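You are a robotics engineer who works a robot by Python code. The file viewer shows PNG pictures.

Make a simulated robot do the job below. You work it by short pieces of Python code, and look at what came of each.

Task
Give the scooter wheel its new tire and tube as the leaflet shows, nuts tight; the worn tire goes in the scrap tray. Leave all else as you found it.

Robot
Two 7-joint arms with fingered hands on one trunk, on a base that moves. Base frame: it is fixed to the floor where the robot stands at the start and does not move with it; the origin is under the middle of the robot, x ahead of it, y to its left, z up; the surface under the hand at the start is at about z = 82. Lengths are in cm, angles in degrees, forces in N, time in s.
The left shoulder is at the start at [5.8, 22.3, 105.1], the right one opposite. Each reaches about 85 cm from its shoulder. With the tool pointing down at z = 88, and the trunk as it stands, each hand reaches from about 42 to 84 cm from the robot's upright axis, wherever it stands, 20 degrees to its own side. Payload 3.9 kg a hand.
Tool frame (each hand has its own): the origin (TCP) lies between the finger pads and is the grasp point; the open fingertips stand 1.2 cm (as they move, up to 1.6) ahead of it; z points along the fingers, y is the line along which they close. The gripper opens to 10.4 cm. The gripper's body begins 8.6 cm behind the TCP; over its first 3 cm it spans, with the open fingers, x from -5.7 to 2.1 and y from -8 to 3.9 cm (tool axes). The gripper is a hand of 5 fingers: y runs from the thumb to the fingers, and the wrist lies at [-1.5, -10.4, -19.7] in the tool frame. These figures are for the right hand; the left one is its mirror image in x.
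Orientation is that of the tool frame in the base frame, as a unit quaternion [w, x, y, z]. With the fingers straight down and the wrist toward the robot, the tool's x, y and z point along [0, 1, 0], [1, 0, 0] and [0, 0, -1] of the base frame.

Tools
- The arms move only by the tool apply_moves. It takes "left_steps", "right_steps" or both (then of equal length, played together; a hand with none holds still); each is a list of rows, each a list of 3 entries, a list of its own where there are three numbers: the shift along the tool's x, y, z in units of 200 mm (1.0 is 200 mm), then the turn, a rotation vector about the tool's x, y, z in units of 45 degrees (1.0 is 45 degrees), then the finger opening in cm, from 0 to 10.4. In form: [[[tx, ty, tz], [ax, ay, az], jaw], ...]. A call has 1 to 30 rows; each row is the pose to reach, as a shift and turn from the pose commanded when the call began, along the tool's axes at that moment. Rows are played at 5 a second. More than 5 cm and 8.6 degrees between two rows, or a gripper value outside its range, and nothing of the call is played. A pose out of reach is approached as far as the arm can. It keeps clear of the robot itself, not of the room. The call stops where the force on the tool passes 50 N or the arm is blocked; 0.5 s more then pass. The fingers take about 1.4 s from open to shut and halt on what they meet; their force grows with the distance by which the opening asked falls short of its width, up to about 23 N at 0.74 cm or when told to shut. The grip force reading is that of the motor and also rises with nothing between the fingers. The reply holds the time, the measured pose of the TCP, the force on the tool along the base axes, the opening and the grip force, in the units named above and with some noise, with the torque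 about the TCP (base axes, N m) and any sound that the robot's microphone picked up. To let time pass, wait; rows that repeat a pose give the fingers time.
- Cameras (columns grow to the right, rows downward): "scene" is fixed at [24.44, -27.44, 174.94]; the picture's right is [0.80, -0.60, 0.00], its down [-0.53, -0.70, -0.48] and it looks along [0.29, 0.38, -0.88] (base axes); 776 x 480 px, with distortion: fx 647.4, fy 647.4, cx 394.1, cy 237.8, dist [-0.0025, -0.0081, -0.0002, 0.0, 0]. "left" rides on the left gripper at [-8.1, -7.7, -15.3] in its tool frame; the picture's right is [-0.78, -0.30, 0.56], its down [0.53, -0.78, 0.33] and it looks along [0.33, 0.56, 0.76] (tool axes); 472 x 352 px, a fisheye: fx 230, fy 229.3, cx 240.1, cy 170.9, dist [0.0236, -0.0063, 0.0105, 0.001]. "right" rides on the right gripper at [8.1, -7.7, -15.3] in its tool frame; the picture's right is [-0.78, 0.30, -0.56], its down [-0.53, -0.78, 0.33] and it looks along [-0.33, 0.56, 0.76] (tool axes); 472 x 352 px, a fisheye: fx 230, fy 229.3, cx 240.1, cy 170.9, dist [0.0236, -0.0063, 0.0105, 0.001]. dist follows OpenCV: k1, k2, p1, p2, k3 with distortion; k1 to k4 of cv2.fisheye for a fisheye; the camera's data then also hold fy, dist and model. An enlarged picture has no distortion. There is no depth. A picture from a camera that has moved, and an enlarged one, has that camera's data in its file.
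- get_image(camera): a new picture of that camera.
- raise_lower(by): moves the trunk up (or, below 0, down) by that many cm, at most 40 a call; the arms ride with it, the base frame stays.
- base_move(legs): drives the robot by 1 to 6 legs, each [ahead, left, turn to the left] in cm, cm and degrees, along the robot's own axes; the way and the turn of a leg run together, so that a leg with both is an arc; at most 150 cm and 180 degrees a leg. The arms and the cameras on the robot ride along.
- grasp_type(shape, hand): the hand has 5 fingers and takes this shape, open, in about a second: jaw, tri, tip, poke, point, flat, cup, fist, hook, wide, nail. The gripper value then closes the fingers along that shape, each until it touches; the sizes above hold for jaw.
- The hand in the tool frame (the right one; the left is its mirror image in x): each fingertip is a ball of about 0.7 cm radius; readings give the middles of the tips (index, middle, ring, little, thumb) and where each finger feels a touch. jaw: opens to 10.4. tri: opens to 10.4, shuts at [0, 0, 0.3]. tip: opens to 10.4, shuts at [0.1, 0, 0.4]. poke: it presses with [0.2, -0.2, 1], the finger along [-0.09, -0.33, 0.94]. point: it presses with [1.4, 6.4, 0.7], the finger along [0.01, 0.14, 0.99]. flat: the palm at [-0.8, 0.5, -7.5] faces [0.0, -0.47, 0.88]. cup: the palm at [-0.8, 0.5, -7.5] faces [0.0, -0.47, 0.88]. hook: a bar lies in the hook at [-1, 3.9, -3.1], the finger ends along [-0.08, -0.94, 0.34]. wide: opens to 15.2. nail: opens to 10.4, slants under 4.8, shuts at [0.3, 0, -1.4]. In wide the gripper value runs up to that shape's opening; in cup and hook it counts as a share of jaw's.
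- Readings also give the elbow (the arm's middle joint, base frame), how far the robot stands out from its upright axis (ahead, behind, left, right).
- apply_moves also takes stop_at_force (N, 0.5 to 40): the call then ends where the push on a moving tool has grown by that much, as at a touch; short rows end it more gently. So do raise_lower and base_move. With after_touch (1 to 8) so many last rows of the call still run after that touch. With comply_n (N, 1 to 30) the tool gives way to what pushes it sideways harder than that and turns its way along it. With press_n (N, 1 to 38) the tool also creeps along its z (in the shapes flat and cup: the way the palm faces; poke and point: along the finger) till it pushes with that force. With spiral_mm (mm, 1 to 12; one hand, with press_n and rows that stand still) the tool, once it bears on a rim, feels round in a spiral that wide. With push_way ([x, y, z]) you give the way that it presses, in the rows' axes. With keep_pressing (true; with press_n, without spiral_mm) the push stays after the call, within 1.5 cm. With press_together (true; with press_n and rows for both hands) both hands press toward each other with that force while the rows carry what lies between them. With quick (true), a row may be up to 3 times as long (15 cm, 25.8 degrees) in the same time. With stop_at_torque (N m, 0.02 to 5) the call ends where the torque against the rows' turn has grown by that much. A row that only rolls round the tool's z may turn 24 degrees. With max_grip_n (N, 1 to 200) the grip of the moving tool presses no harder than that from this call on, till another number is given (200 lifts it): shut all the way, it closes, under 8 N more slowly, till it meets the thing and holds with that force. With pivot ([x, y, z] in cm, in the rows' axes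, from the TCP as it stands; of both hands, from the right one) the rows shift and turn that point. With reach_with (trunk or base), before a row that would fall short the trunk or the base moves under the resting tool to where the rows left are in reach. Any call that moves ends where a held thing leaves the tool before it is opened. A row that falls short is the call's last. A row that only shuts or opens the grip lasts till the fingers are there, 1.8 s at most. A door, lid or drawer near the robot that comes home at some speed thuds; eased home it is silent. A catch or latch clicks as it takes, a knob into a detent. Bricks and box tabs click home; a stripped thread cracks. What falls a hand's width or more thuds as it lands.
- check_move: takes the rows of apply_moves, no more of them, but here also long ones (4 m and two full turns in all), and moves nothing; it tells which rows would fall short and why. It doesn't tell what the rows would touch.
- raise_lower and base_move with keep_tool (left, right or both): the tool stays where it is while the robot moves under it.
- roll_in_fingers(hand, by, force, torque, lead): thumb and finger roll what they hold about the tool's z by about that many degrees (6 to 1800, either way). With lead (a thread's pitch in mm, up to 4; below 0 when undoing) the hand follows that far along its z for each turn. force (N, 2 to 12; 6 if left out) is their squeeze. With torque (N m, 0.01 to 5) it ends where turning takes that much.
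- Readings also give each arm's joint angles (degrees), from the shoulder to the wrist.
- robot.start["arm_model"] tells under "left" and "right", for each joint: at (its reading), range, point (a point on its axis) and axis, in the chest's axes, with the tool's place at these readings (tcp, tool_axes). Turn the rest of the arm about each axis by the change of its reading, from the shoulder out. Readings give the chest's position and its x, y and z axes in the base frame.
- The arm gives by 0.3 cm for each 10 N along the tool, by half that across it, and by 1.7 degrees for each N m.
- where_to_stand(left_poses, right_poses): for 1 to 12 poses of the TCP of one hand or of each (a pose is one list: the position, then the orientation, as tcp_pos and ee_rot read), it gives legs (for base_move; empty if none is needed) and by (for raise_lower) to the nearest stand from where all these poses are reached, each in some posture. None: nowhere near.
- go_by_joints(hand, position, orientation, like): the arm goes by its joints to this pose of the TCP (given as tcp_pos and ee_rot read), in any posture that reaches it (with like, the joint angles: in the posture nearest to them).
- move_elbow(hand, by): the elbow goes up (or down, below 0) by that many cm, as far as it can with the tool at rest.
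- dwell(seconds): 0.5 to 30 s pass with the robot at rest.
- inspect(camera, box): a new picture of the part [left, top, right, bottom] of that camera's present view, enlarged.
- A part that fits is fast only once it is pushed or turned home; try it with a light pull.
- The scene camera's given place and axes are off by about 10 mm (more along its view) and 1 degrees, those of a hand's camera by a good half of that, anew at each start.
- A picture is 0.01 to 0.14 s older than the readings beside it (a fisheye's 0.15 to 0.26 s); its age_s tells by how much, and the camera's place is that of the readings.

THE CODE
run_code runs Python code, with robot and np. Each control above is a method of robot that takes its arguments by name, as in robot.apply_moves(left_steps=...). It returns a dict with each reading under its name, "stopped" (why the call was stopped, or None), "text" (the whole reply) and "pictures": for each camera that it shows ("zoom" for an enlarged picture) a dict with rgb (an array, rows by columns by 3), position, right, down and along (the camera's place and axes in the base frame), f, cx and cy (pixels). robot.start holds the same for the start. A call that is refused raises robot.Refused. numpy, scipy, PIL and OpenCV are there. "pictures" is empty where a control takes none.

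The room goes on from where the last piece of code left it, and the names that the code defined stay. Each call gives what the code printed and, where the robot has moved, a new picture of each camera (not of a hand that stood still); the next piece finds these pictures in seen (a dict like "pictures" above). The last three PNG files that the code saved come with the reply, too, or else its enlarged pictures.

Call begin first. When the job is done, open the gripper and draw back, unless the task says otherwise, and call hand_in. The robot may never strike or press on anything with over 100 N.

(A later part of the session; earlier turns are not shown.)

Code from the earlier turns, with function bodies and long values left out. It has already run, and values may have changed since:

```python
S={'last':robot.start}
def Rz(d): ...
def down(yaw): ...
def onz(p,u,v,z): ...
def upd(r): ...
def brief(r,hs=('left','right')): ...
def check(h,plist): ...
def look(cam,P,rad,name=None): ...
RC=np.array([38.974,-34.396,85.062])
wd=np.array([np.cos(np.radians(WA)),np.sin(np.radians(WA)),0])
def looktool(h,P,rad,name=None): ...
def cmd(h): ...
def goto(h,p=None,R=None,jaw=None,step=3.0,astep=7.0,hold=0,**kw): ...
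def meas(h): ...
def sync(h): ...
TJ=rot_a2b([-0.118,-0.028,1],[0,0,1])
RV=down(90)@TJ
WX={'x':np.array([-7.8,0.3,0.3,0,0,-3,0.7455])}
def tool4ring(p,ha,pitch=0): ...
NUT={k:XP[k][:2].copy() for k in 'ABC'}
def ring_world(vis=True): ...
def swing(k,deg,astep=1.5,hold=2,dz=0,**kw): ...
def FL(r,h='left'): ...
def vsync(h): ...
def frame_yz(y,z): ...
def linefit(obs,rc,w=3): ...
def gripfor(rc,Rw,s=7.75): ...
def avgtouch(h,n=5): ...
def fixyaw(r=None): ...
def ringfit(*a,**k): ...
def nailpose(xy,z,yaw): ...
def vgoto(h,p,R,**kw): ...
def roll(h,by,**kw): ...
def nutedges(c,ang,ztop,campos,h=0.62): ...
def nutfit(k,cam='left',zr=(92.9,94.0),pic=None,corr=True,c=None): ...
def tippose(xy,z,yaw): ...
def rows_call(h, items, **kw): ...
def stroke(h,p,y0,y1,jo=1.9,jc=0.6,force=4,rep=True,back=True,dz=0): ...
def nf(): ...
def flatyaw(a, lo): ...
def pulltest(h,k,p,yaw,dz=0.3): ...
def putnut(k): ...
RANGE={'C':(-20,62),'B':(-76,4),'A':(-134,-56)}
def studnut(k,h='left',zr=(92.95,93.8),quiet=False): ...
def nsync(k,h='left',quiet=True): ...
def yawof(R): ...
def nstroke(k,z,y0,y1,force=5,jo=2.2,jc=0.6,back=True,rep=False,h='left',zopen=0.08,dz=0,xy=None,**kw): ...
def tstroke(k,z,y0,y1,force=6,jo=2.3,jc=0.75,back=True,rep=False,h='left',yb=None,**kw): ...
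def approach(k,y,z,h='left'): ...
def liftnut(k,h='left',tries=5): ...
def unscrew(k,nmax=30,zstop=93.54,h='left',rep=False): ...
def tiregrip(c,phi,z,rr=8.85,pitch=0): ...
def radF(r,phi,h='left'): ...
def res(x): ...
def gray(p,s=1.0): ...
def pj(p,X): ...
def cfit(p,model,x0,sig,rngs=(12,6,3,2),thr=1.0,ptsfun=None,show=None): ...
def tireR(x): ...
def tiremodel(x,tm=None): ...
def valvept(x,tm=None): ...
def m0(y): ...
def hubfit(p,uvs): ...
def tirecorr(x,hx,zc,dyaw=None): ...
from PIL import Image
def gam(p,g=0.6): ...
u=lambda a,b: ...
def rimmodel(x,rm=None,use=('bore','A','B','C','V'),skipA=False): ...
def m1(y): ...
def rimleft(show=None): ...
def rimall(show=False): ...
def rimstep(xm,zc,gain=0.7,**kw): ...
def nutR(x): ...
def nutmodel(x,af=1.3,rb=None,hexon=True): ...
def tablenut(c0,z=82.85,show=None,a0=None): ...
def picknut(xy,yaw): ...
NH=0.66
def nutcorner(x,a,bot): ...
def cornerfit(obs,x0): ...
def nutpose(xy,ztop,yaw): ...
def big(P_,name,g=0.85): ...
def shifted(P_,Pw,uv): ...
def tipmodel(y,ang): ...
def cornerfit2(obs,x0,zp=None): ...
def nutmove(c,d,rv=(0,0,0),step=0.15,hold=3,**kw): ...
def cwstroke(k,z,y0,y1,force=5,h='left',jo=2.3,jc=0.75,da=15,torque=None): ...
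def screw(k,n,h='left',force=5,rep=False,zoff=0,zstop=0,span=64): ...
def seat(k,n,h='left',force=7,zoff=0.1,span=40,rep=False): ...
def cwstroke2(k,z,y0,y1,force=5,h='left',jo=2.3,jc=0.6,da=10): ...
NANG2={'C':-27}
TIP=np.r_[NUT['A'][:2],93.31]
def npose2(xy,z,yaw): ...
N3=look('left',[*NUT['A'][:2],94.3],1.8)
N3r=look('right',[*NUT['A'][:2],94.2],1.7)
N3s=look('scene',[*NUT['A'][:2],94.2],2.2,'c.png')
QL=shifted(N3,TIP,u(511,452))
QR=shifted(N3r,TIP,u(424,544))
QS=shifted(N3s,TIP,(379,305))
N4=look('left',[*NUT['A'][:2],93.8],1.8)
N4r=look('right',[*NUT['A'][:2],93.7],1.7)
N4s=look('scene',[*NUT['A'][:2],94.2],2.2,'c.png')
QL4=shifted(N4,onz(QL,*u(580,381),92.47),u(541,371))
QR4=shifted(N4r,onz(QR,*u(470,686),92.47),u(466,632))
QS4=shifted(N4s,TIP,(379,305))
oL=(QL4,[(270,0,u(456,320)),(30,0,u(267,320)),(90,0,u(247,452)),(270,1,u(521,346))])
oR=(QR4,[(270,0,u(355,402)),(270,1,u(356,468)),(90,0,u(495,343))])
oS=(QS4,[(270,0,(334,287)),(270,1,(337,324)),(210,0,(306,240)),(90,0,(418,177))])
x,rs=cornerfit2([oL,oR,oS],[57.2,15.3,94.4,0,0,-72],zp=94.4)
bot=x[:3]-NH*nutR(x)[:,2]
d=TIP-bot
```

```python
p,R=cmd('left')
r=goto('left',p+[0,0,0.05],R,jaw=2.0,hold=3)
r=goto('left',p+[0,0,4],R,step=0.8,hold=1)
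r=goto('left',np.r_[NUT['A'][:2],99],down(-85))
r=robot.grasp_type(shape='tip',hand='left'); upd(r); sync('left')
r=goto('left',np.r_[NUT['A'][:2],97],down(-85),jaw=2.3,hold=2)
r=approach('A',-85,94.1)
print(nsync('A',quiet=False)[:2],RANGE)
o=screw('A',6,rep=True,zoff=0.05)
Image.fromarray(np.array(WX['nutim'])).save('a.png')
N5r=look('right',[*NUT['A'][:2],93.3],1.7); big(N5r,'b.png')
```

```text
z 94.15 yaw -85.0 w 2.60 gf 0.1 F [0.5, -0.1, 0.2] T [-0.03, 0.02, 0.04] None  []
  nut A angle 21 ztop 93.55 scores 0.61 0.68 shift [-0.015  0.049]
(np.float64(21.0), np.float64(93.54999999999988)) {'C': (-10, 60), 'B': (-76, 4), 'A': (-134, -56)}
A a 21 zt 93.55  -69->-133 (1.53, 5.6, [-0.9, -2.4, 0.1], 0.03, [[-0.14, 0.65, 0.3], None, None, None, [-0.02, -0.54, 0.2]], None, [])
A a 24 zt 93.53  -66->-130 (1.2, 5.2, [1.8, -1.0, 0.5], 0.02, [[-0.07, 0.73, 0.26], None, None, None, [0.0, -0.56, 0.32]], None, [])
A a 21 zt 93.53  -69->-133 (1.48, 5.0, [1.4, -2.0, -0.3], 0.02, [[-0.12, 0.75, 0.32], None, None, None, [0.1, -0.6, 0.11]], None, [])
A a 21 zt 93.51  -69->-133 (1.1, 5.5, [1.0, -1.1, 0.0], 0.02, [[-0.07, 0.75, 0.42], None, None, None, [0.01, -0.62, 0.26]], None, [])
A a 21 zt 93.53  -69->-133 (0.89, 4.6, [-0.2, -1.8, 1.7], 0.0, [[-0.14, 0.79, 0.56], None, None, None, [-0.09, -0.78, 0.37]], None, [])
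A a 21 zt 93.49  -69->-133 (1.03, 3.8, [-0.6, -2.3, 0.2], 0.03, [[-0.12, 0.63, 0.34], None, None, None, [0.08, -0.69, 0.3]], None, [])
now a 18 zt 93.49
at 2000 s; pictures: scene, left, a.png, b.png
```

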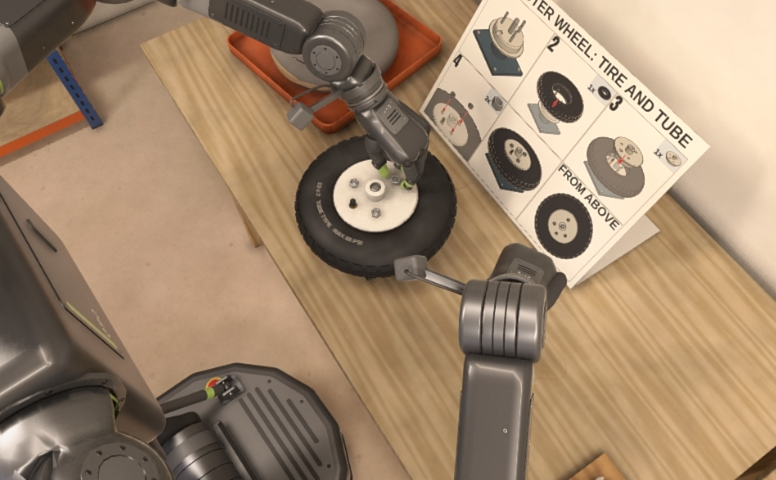

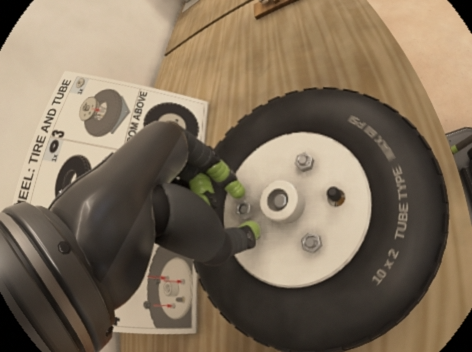

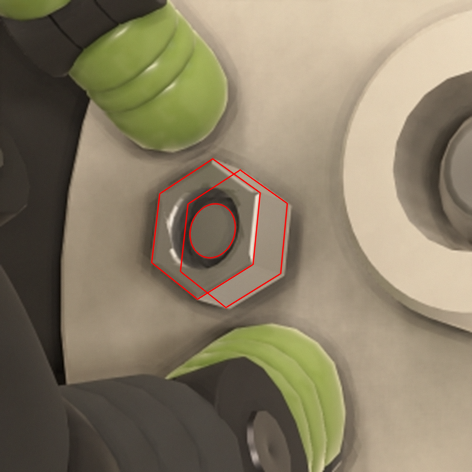

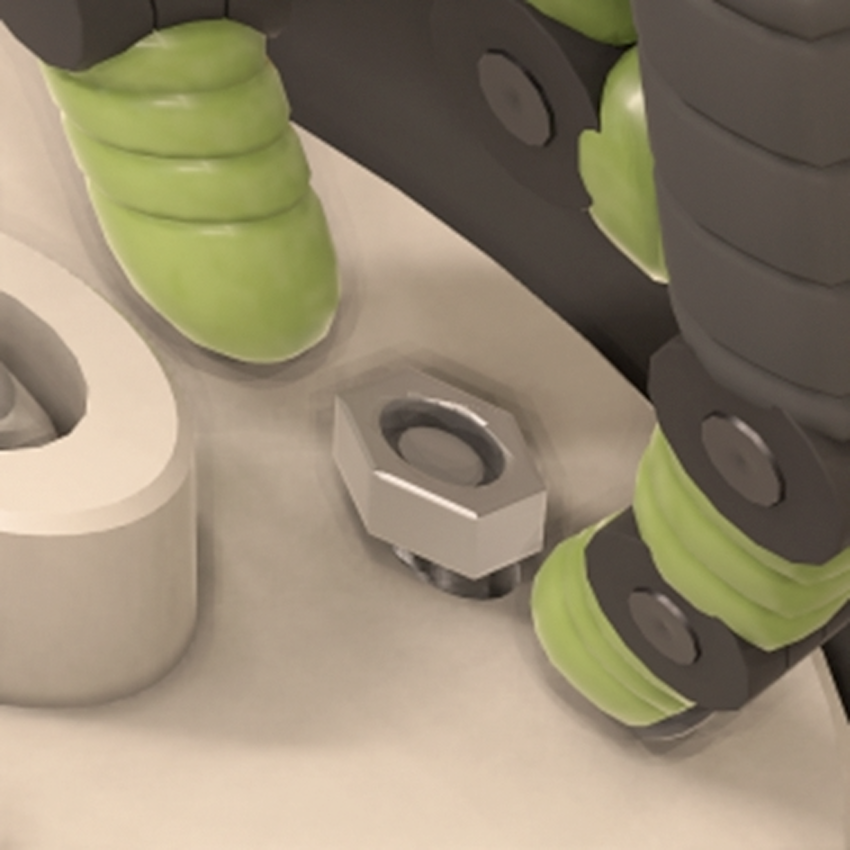

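```python
o=screw('A',20,zoff=0.06,zstop=93.165)
print(seat('A',10,force=6,zoff=0.06))
Image.fromarray(np.array(WX['nutim'])).save('a.png')
N5r=look('right',[*NUT['A'][:2],93.3],1.7); big(N5r,'b.png')
```

```text
A a 18 zt 93.49  -72->-134 (0.99, [-0.3, -3.6, 0.0], 0.0, None, [])
A a 21 zt 93.47  -69->-133 (0.99, [-0.7, -2.1, 1.2], -0.01, None, [])
A a 18 zt 93.43  -72->-134 (1.16, [0.7, -0.6, 0.3], -0.01, None, [])
A a 21 zt 93.41  -69->-133 (0.94, [1.5, -0.7, 0.7], 0.05, None, [])
A a 21 zt 93.39  -69->-133 (1.26, [0.0, -1.2, 0.1], 0.01, None, [])
A a 21 zt 93.41  -69->-133 (1.18, [1.4, 0.5, 0.4], 0.01, None, [])
A a 21 zt 93.35  -69->-133 (1.17, [1.0, -1.1, 0.8], 0.0, None, [])
A a 21 zt 93.33  -69->-133 (0.91, [0.1, -2.4, 2.0], 0.01, None, [])
A a 18 zt 93.31  -72->-134 (1.1, [1.4, -1.9, 2.6], 0.03, None, [])
A a 18 zt 93.33  -72->-134 (1.2, [0.0, -2.4, 0.6], -0.01, None, [])
A a 24 zt 93.27  -66->-130 (1.12, [2.8, -0.8, 3.6], 0.02, None, [])
A a 24 zt 93.27  -66->-130 (1.0, [1.5, -1.5, 2.1], 0.07, None, [])
A a 24 zt 93.23  -66->-130 (1.52, [0.1, 0.8, 2.3], 0.01, None, [])
A a -27 zt 93.21  -57->-121 (0.79, [1.2, -1.7, 5.9], 0.01, None, [])
A a -21 zt 93.19  -51->-115 (1.97, [-0.2, -1.0, 0.9], -0.02, 'stopped in row 1 (left hand): the held thing left the tool; the commanded pose is now the measured one', [])
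now a -21 zt 93.17
A -51->-91 nut turned 33 (a 6) zt 93.19 (1.39, [0.6, 0.3, 2.5], 0.01, None, [])
A -84->-124 nut turned 36 (a -30) zt 93.19 (0.95, [0.7, -2.8, 2.6], 0.02, None, [])
Traceback (most recent call last):
  File "code187", line 2, in <module>
    print(seat('A',10,force=6,zoff=0.06))
          ~~~~^^^^^^^^^^^^^^^^^^^^^^^^^^
  File "code167", line 7, in seat
    r,info=cwstroke2(k,93.56+zoff,ys,y1,force=force,h=h)
           ~~~~~~~~~^^^^^^^^^^^^^^^^^^^^^^^^^^^^^^^^^^^^
  File "code167", line 20, in cwstroke2
    r=rows_call(h,it,max_grip_n=force)
  File "code87", line 32, in rows_call
    p0,Ra=cmd(h); r=upd(getattr(robot,'apply_moves')(**{h+'_steps':[rel(p0,Ra,p,R,j) for p,R,j in items]},**kw))
                        ~~~~~~~~~~~~~~~~~~~~~~~~~~~~^^^^^^^^^^^^^^^^^^^^^^^^^^^^^^^^^^^^^^^^^^^^^^^^^^^^^^^^^^^
Refused: row 1 steps farther than a row can; nothing moved
at 2099 s; pictures: scene, left, 2944_zoom.png, 2951_zoom.png, 2958_zoom.png
```

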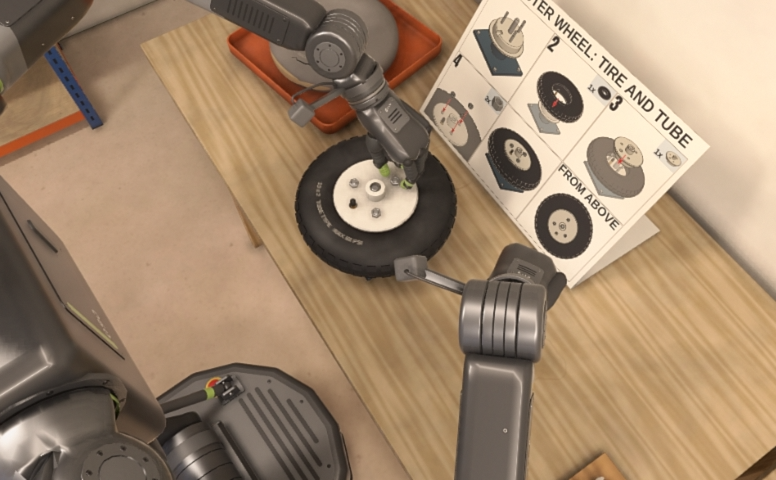

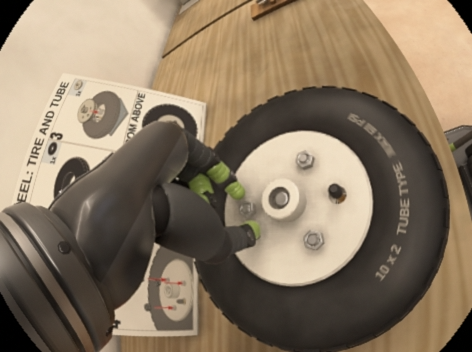

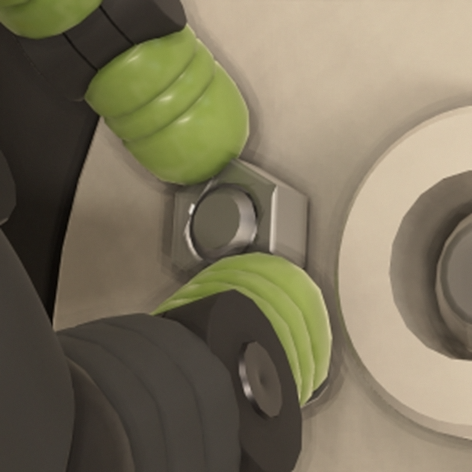

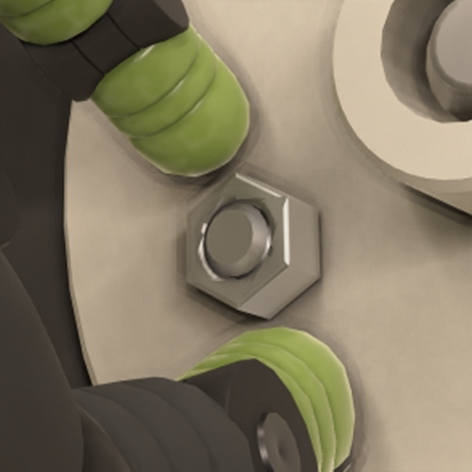

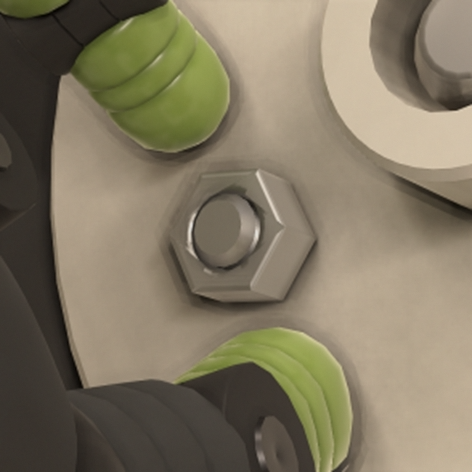

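```python
for k_ in ('LAST','last','LR'): 
    if k_ in globals(): print(k_, globals()[k_].get('stopped') if isinstance(globals()[k_],dict) else '')
print([ (k_,v.get('stopped')) for k_,v in S.items() if isinstance(v,dict)])
r=robot.dwell(seconds=0.5); brief(r); print(r.get('left_touch'),cmd('left'))
sync('left')
r=goto('left',np.r_[NUT['A'][:2],93.9],down(-95),jaw=2.3,hold=2); print(r['stopped'])
RANGE['A']=(-134,-60)
print(seat('A',10,force=6,zoff=0.06))
Image.fromarray(np.array(WX['nutim'])).save('a.png')
N5r=look('right',[*NUT['A'][:2],93.3],1.7); big(N5r,'b.png')
```

```text
[('last', 'stopped in row 5 (left hand): the held thing left the tool; the commanded pose is now the measured one'), ('avg', None)]
left pos [57.49 15.59 93.61] z [-0.002  0.002 -1.   ] yaw -74.3 F [-0.4, 0.7, 2.4] T [0.01, 0.02, 0.01] w 2.34 gf 0.0 J [89.3, 30.1, -107.7, 86.7, 107.4, -37.4, -28.0]
right pos [ 53.1  -11.19 102.09] z [-0.006 -0.001 -1.   ] yaw 24.8 F [0.2, -0.6, -0.6] T [-0.01, -0.02, -0.03] w 3.01 gf 0.0 J [41.6, 52.9, -32.4, 118.5, 58.1, -80.6, 20.4]
t 2099.1 stopped None ['left_touch: [[-0.31, 2.06, 1.25], -, -, -, [-0.42, -2.38, 1.21]]']
[[-0.31, 2.06, 1.25], None, None, None, [-0.42, -2.38, 1.21]] (array([57.51, 15.58, 93.62]), array([[ 0.962,  0.273, -0.002],
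       [ 0.273, -0.962,  0.002],
       [-0.002, -0.002, -1.   ]]))
None
A -60->-100 nut turned 27 (a 3) zt 93.17 (0.99, [1.6, -0.4, 5.9], 0.0, None, [])
A -87->-127 nut turned 36 (a 27) zt 93.17 (0.89, [-0.5, -4.0, 2.5], 0.0, None, [])
A -63->-103 nut turned 36 (a -9) zt 93.15 (1.14, [2.0, -1.7, 2.7], 0.0, None, [])
A -99->-134 nut turned 30 (a 21) zt 93.21 (0.9, [-0.5, -1.8, 2.9], -0.02, None, [])
A -69->-109 nut turned 30 (a -9) zt 93.17 (0.91, [0.4, -1.7, 3.7], 0.06, None, [])
A -99->-134 nut turned 30 (a 21) zt 93.17 (0.77, [-0.1, -2.0, 4.6], -0.01, None, [])
A -69->-109 nut turned 18 (a 3) zt 93.13 (1.39, [-0.4, -0.3, 3.8], 0.03, None, [])
A -87->-127 nut turned 3 (a 0) zt 93.15 (1.06, [0.6, -2.1, 3.8], 0.02, None, [])
A -90->-130 nut turned 0 (a 0) zt 93.17 (0.88, [-0.8, -1.9, 4.8], 0.01, None, [])
(np.float64(0.0), np.float64(93.16999999999996))
at 2158 s; pictures: scene, left, a.png, b.png
```

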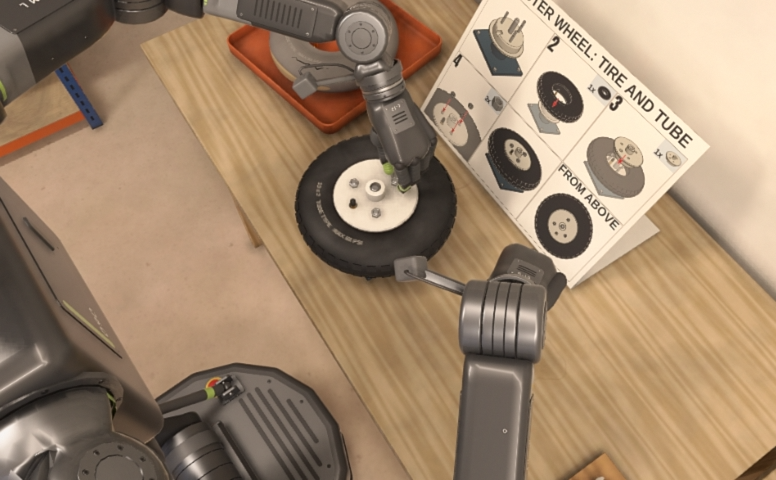

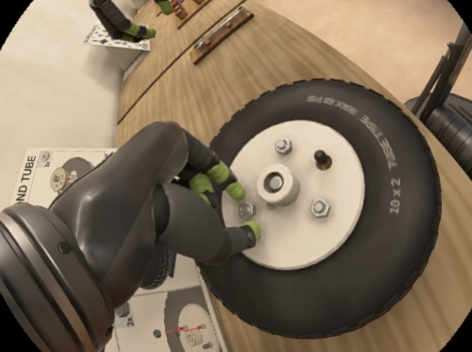

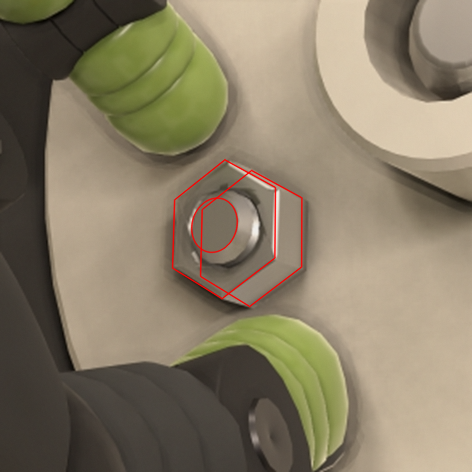

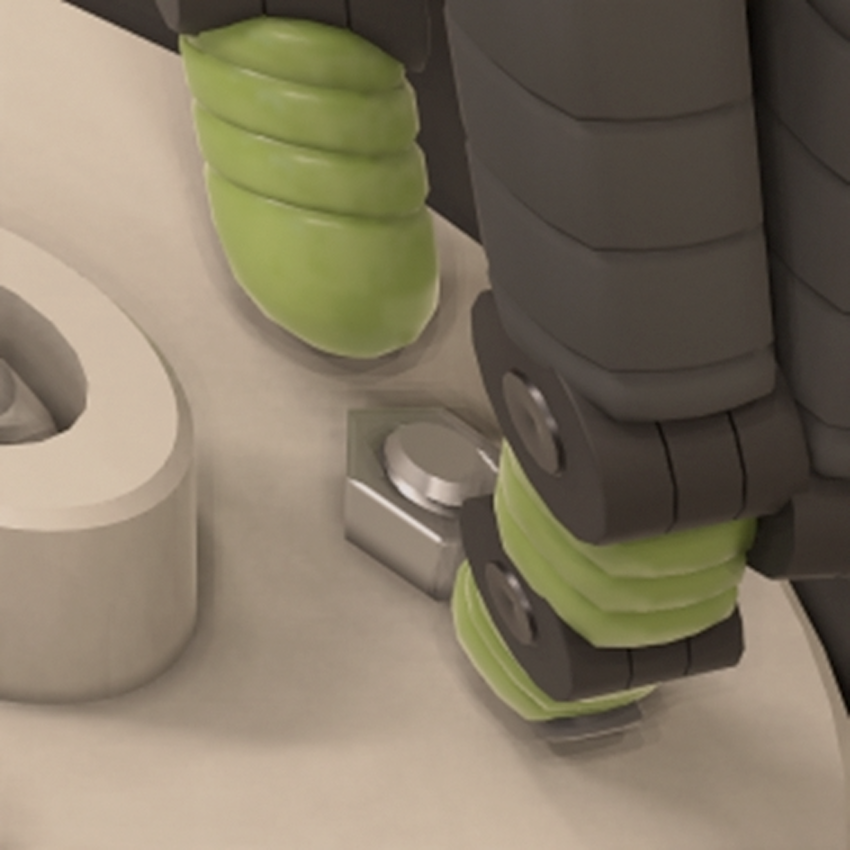

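```python
NANG2['A']=0
p,R=cmd('left')
r=goto('left',p+[0,0,0.5],R,jaw=2.6,hold=2)
r=goto('left',p+[0,0,6],R,step=1)
r=goto('left',np.array([48,36,104.]),down(-50),step=2.5)
print(TJ,WX.keys(),WX['x'],RC,wd,RV if 'RV' in globals() else None)
Rw=down(85.6)@TJ
print(check('right',[(np.array([50,-30,98.]),down(60)),(np.array([45.6,-35,92.]),Rw),(np.array([45.6,-35,84.75]),Rw)])['text'])
```

```text
[[ 0.993 -0.002  0.117]
 [-0.002  1.     0.028]
 [-0.117 -0.028  0.993]] dict_keys(['x', 'im', 'ok', 'iml', 'hubim', 'yg', 'nutim']) [-7.734  0.701  0.349  1.126  0.956 -4.57   0.745] [ 38.974 -34.396  85.062] [ 0.997 -0.077  0.   ] [[-0.993  0.002 -0.117]
 [-0.002  1.     0.028]
 [ 0.117  0.028 -0.993]]
every row is in reach
right fingertips at the last pose, as now bent (base frame): [[45.2, -32.8, 84.4], [46.9, -32.8, 84.2], [48.5, -33.0, 84.4], [50.3, -32.9, 85.4], [45.5, -37.2, 84.3]]
every row is in reach
right fingertips at the last pose, as now bent (base frame): [[45.2, -32.8, 84.4], [46.9, -32.8, 84.2], [48.5, -33.0, 84.4], [50.3, -32.9, 85.4], [45.5, -37.2, 84.3]]
at 2164 s; pictures: scene, left
```

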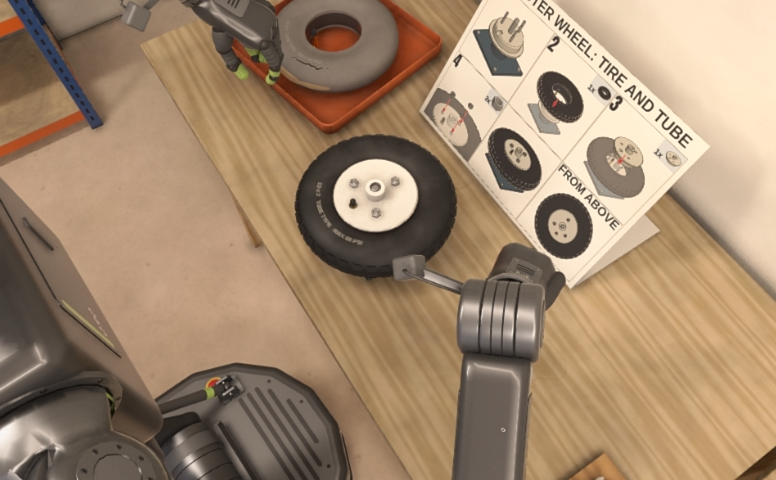

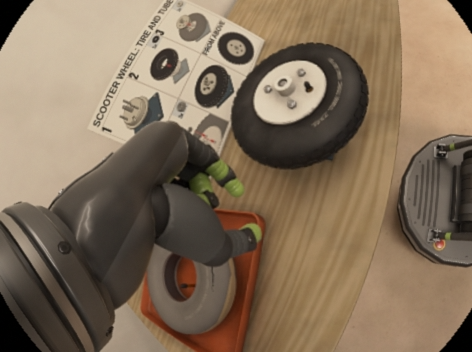

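```python
r=robot.base_move(legs=[[-4,-12,0]]); upd(r); sync('left'); sync('right')
r=goto('right',np.array([60,-36,95.]),down(25),step=2.5,hold=3)
brief(r); print(r['robot x, y, heading'])
W1=look('right',[53,-35.5,84.7],3); big(W1,'a.png')
W2=look('right',[46,-35,84.7],11); big(W2,'b.png')
print(W1['position'])
```

```text
left pos [ 44.16  23.82 103.93] z [ 0.005  0.004 -1.   ] yaw -49.9 F [-1.2, -0.1, -0.7] T [0.0, -0.01, 0.02] w 2.9 gf 0.1 J [98.0, 74.3, -100.3, 120.2, 93.0, -49.6, -5.2]
right pos [ 59.88 -35.77  95.01] z [-0.004 -0.002 -1.   ] yaw 24.8 F [-0.2, 0.1, 0.5] T [-0.02, 0.02, -0.01] w 3.01 gf 0.0 J [44.1, 48.8, -32.3, 80.4, 65.6, -66.1, -12.6]
t 2167.6 stopped None []
[3.95, -0.05, -0.1]
[ 49.171 -31.747 110.988]
at 2168 s; pictures: scene, right, left, a.png, b.png
```

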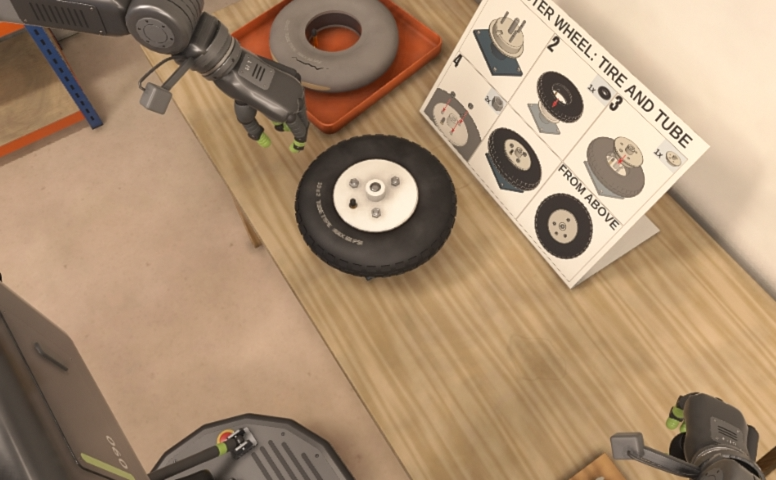

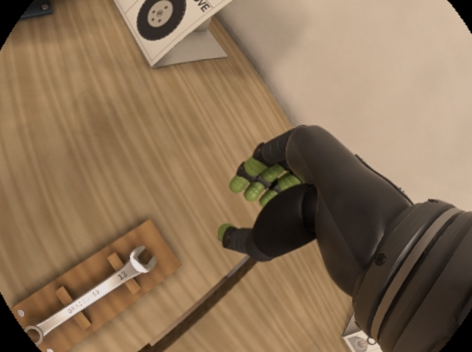

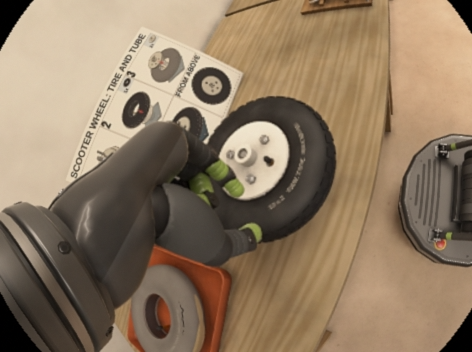

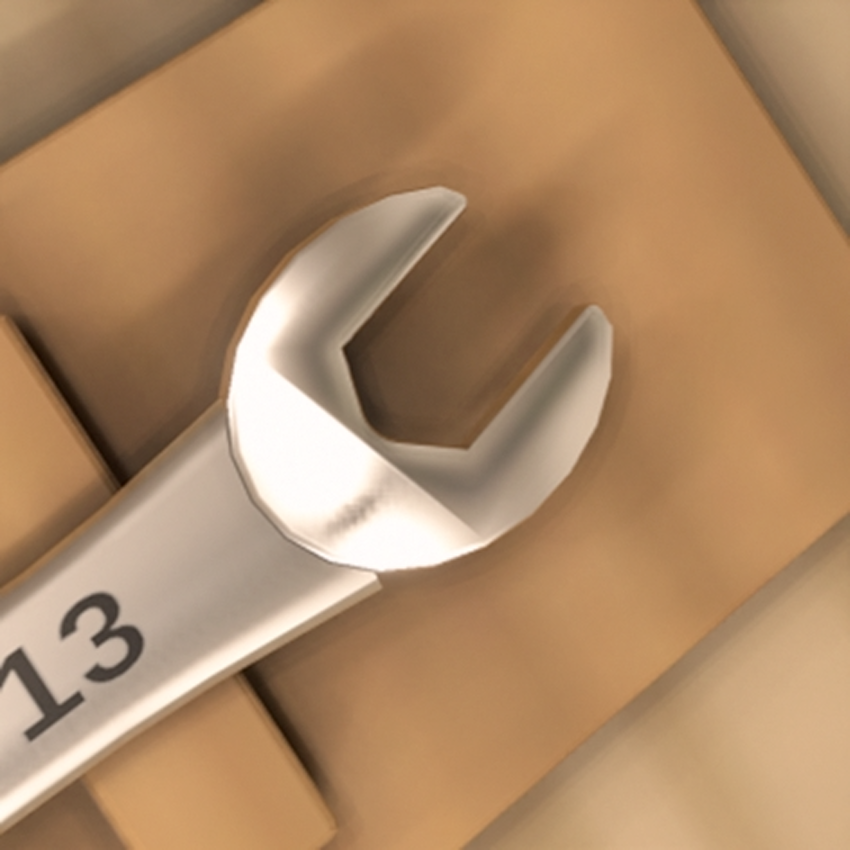

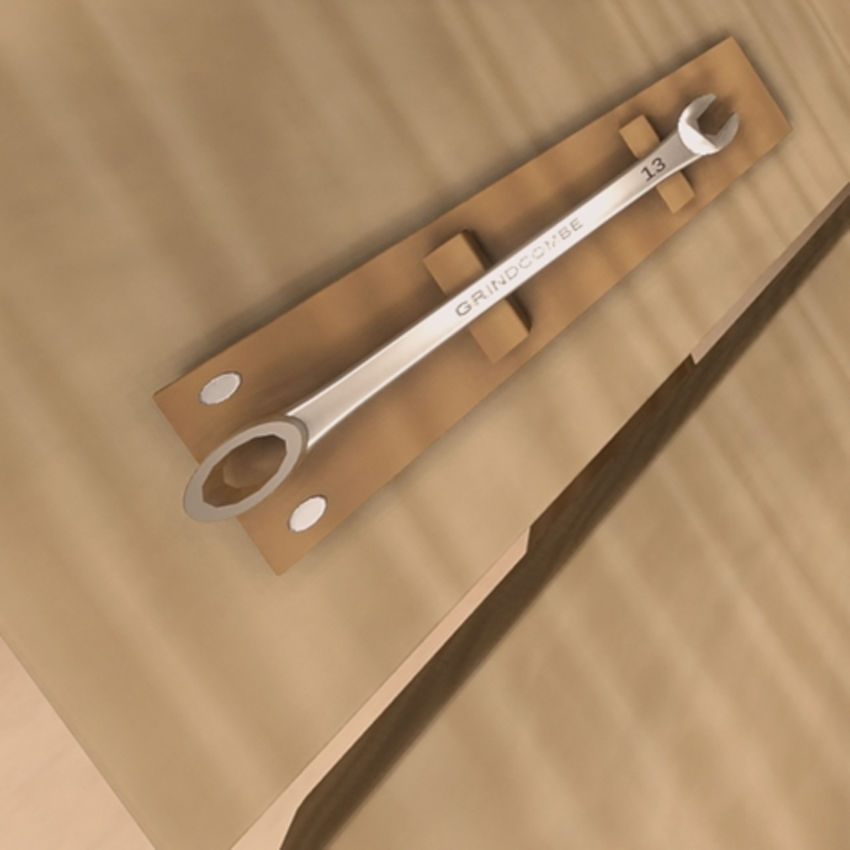

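```python
zt=84.76
J_={n:onz(W1,*u(*q),zt)[:2] for n,q in dict(tL=(467,203),hL=(343,348),tR=(590,306),hR=(470,448),b=(376,436),oL=(440,185),oR=(612,325),back=(262,516)).items()}
dL=J_['tL']-J_['hL']; dR=J_['tR']-J_['hR']
print(J_); print(np.degrees(np.arctan2(dL[1],dL[0])),np.degrees(np.arctan2(dR[1],dR[0])),np.linalg.norm(dL),np.linalg.norm(dR))
ax=(dL+dR)/np.linalg.norm(dL+dR); nx=np.array([-ax[1],ax[0]])
print('width',(J_['tL']-J_['tR'])@nx,(J_['hL']-J_['hR'])@nx)
hc=(J_['hL']+J_['hR'])/2; JC=hc+0.375*ax; print('nut centre',JC,'throat depth',(J_['b']-JC)@ax,'tip',(J_['tL']-JC)@ax)
ringc=onz(W2,*u(244,472),85.0)[:2]; print('ring',ringc, 'L',np.linalg.norm(JC-ringc),'ang',np.degrees(np.arctan2(*(JC-ringc)[::-1])))
for q in ((478,268),(493,290),(640,161),(655,189),(380,350),(396,376)): print(q,onz(W2,*u(*q),84.55))
for q in ((424,260),(467,229),(496,362),(530,333),(620,128),(642,113),(676,213),(694,196)): print('blk',q,onz(W2,*u(*q),84.25))
```

```text
{'tL': array([ 53.815, -34.307]), 'hL': array([ 52.464, -34.592]), 'tR': array([ 54.07 , -35.676]), 'hR': array([ 52.73 , -35.917]), 'b': array([ 52.266, -35.327]), 'oL': array([ 53.739, -34.041]), 'oR': array([ 54.114, -35.928]), 'back': array([ 51.334, -35.221])}
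11.920060303482066 10.17766886524453 1.381331943270845 1.362145401154365
width 1.3930871013038444 1.351375534871811
nut centre [ 52.965 -35.183] throat depth -0.7138778478615442 tip 1.0028431110211233
ring [ 37.958 -34.103] L 15.04595934979304 ang -4.114109116162116
(478, 268) [ 43.72  -33.656  84.55 ]
(493, 290) [ 43.643 -34.707  84.55 ]
(640, 161) [ 49.615 -34.427  84.55 ]
(655, 189) [ 49.391 -35.946  84.55 ]
(380, 350) [ 40.889 -33.797  84.55 ]
(396, 376) [ 40.777 -34.865  84.55 ]
blk (424, 260) [ 42.8   -32.156  84.25 ]
blk (467, 229) [ 44.097 -32.165  84.25 ]
blk (496, 362) [ 42.486 -36.974  84.25 ]
blk (530, 333) [ 43.573 -37.043  84.25 ]
blk (620, 128) [ 49.819 -32.573  84.25 ]
blk (642, 113) [ 50.866 -32.627  84.25 ]
blk (676, 213) [ 49.439 -37.587  84.25 ]
blk (694, 196) [ 50.405 -37.589  84.25 ]
at 2168 s; pictures: none, as the robot has not moved
```

```python
Rw=down(85.8)@TJ
r=goto('right',np.array([50,-35,94.]),down(60),jaw=1.9,step=2.5)
r=goto('right',np.array([45.6,-34.8,87.2]),Rw,jaw=1.9,step=1.0,hold=3)
brief(r); print(r['right_fingertips'])
W3=look('right',[42.5,-34.5,84.6],7); big(W3,'a.png')
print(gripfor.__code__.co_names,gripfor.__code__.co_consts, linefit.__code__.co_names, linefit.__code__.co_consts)
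print(gripfor(np.array([37.9,-34.2,85.0]),Rz(-4.2)))
```

```text
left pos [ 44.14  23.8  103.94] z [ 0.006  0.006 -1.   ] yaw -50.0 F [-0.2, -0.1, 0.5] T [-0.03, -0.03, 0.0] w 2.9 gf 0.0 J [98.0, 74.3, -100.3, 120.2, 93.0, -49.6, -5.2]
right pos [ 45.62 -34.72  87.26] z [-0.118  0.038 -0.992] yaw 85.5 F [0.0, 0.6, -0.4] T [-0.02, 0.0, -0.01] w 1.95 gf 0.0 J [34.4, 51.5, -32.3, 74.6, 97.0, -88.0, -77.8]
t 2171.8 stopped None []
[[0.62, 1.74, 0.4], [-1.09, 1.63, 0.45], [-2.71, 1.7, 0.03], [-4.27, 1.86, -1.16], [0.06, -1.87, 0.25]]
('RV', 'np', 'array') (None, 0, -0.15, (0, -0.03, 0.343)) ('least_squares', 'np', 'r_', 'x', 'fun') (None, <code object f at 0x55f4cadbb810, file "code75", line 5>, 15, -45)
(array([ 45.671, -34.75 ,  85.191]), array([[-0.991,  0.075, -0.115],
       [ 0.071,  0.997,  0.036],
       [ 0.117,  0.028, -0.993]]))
at 2172 s; pictures: scene, right, a.png
```

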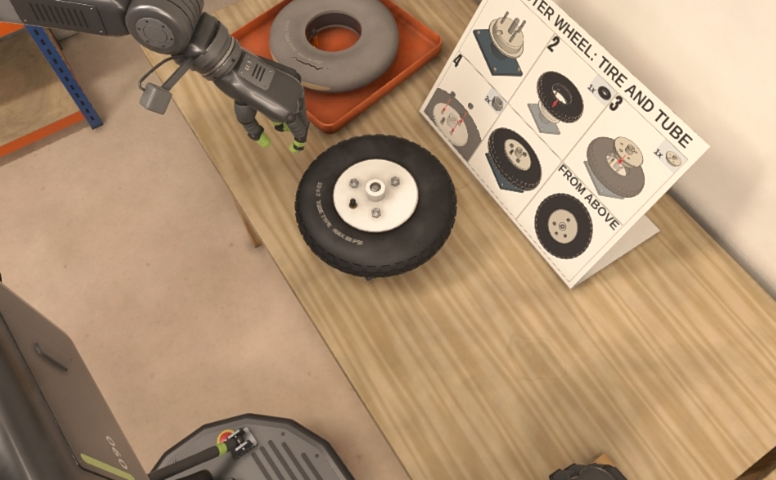

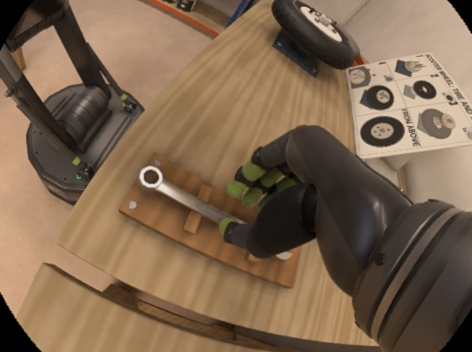

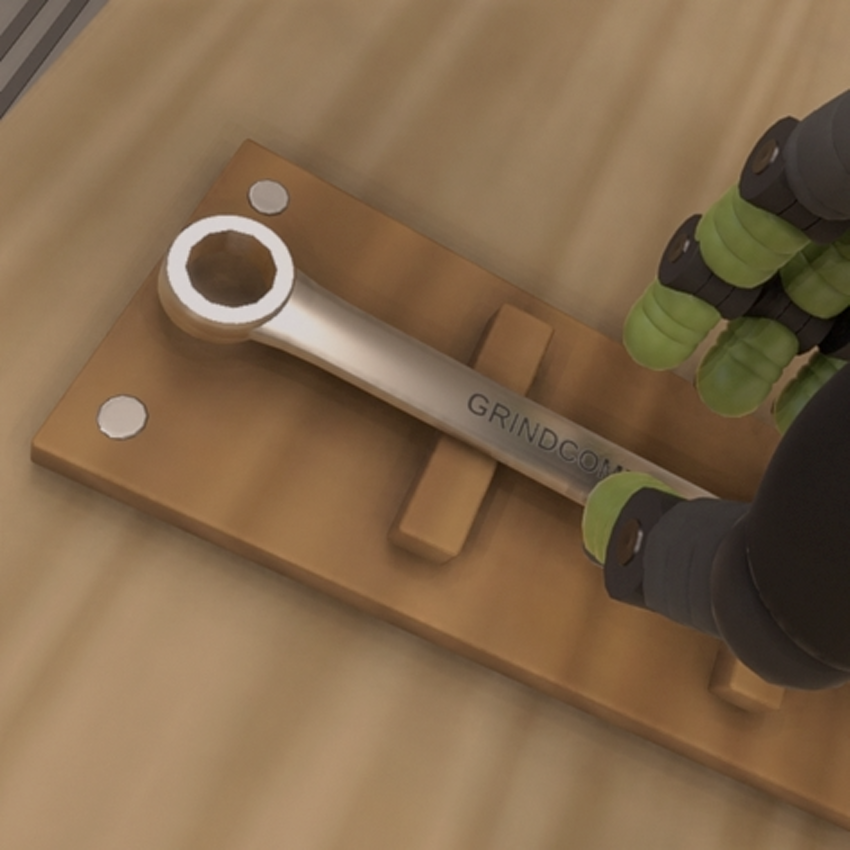

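```python
rc=onz(W3,*u(230,269),85.05); print(rc)
for q in ((472,368),(444,432),(600,437),(575,500)): print(onz(W3,*u(*q),84.5))
for q in ((553,327),(459,556),(505,305),(397,527)): print('blk',onz(W3,*u(*q),84.25))
pm=meas('right')[0]; pc=cmd('right')[0]; print(pm,pc)
pg,Rg=gripfor(np.array([rc[0],rc[1],84.56]),Rz(-4.2),s=7.7); print(pg)
off=(pc-pm)*np.array([0.7,0.7,0.5])
r=goto('right',pg+off+[0,0,0.8],Rg,step=0.5,hold=1)
r=goto('right',pg+off,Rg,step=0.2,hold=3,stop_at_force=3)
print(meas('right')[0],r['stopped'],r.get('right_touch'))
W4=looktool('right',[1,0,0.3],3.5); big(W4,'a.png')
```

```text
[ 37.826 -34.293  85.05 ]
[ 42.463 -33.932  84.5  ]
[ 42.389 -35.312  84.5  ]
[ 45.305 -34.19   84.5  ]
[ 45.171 -35.563  84.5  ]
blk [ 43.775 -32.281  84.25 ]
blk [ 43.462 -37.229  84.25 ]
blk [ 42.695 -32.281  84.25 ]
blk [ 42.245 -37.142  84.25 ]
[ 45.582 -34.667  87.267] [ 45.6 -34.8  87.2]
[ 45.547 -34.84   84.751]
[ 45.506 -34.863  84.794] None None
at 2175 s; pictures: scene, right, a.png
```

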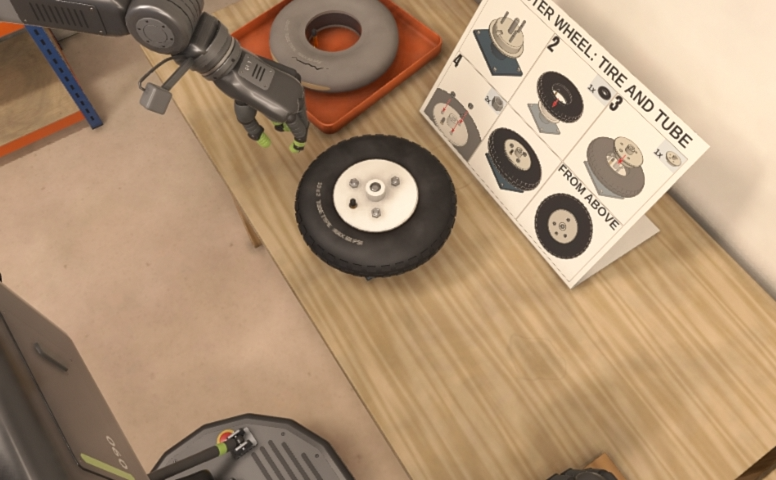

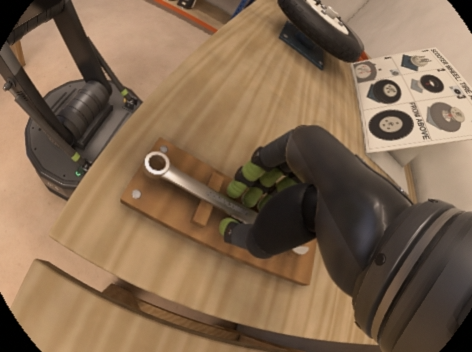

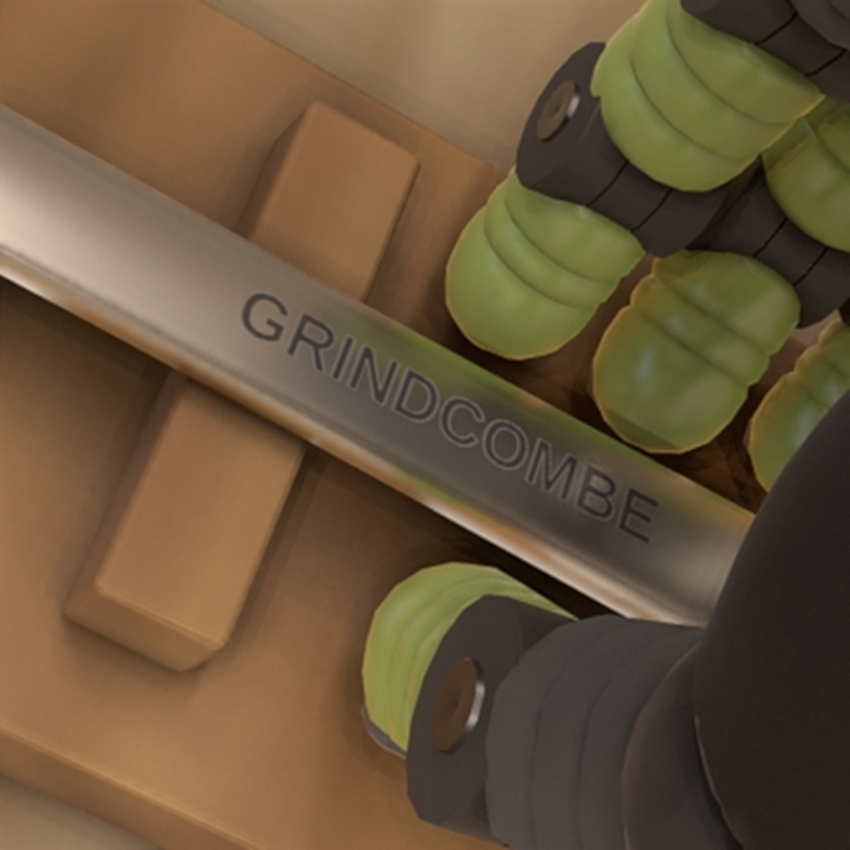

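```python
r=goto('right',None,None,jaw=0,hold=4,max_grip_n=4); print(r['right_gripper_width'],r['right_gripper_force'],r.get('right_mean force')); print(avgtouch('right',5))
r=goto('right',None,None,jaw=0,hold=4,max_grip_n=10); print(r['right_gripper_width'],r['right_gripper_force'],r.get('right_mean force')); print(avgtouch('right',5), r['right_fingertips'])
W4=looktool('right',[3,0,0.3],6); big(W4,'a.png')
```

```text
0.95 3.8 [-0.21, -0.11, 0.14]
  touch [[0.58, 0.59, 0.4], [-1.0, 0.36, 0.32], [-2.7, 0.22, 0.1], None, [-0.08, -0.87, 0.3]] F [-0.6   0.24  0.84] w 0.87
[[ 0.582  0.594  0.396]
 [-1.004  0.364  0.32 ]
 [-2.696  0.222  0.104]
 [   nan    nan    nan]
 [-0.08  -0.87   0.3  ]]
0.66 9.7 [-0.39, -0.36, 0.59]
  touch [[0.7, 0.6, 0.4], [-1.1, 0.42, 0.39], [-2.69, 0.3, -0.01], None, [-0.08, -0.9, 0.26]] F [0.16 0.26 0.88] w 0.66
[[ 0.696  0.602  0.396]
 [-1.1    0.422  0.39 ]
 [-2.694  0.3   -0.01 ]
 [   nan    nan    nan]
 [-0.078 -0.898  0.262]] [[0.64, 1.02, 0.44], [-1.13, 1.0, 0.39], [-2.83, 0.78, 0.06], [-4.35, 0.69, -1.26], [0.1, -1.45, 0.29]]
at 2183 s; pictures: scene, right, a.png
```

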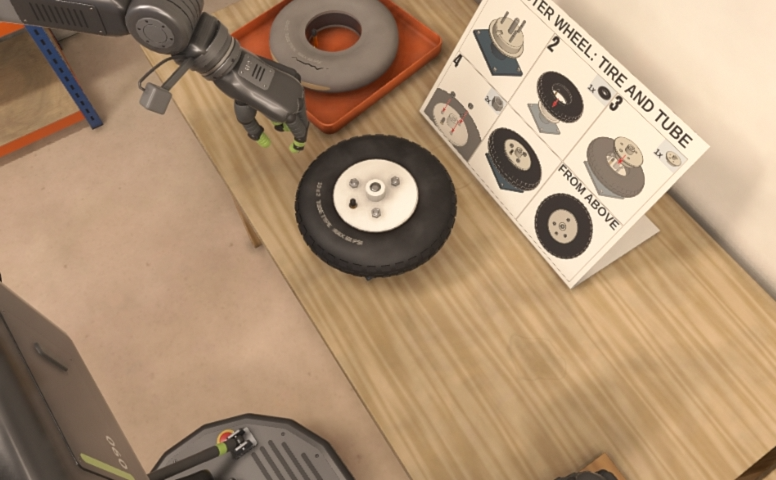

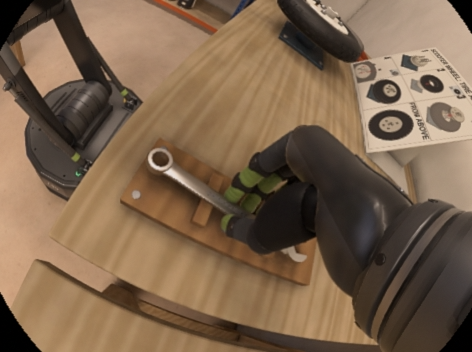

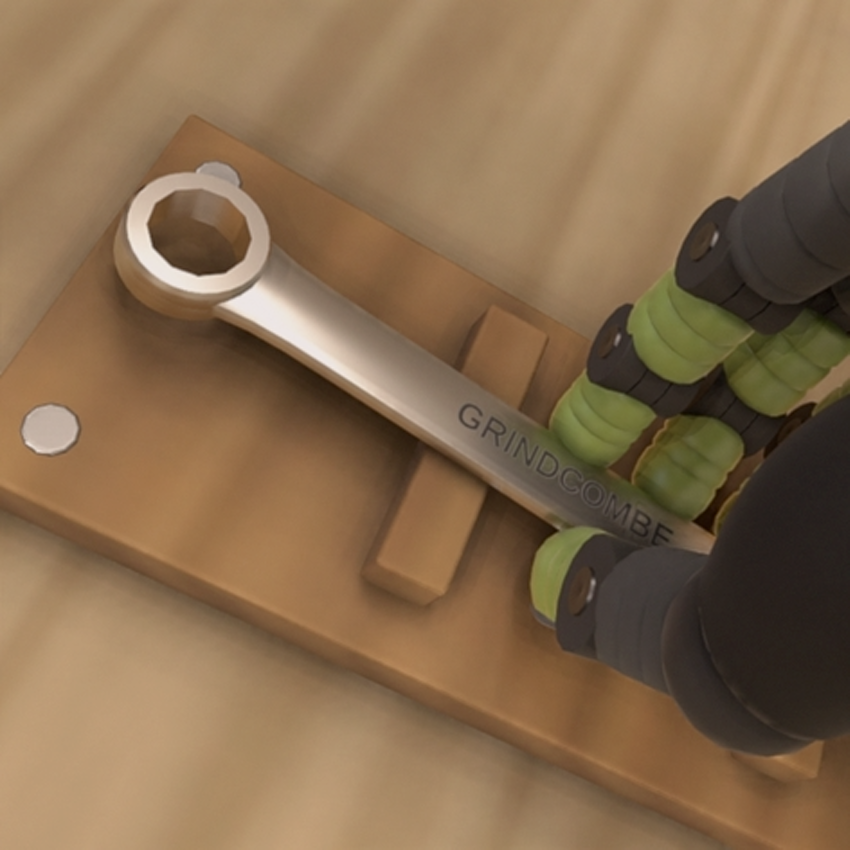

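```python
p,R=cmd('right')
r=goto('right',p+[0,0,2],R,step=0.4,hold=3); print(r['right_gripper_width'],r['right_mean force']); avgtouch('right',4)
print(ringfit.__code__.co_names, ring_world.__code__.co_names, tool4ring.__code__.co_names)
out=ringfit(); print(out, WX['x'])
print(ring_world())
W4=looktool('right',[3,0,0.3],6); big(W4,'a.png')
```

```text
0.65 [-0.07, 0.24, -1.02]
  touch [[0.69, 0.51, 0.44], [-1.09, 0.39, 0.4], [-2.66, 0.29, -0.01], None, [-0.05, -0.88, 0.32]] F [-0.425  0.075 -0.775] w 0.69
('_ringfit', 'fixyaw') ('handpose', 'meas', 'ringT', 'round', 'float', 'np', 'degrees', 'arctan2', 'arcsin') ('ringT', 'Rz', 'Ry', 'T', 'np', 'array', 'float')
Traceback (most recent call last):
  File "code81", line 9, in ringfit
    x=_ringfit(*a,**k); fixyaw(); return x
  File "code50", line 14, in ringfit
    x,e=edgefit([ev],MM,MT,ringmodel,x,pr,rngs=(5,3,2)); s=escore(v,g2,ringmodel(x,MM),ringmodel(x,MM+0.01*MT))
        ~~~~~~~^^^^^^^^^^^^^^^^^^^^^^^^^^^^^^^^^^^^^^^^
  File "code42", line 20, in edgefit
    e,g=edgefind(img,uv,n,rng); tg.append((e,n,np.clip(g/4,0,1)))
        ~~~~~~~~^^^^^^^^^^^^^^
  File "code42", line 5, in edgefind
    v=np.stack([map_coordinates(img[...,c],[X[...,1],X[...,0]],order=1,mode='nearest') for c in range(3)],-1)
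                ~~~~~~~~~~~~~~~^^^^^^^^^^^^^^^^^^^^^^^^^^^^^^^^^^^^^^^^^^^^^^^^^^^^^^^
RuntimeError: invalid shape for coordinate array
at 2186 s; pictures: scene, right, 3079_zoom.png
```

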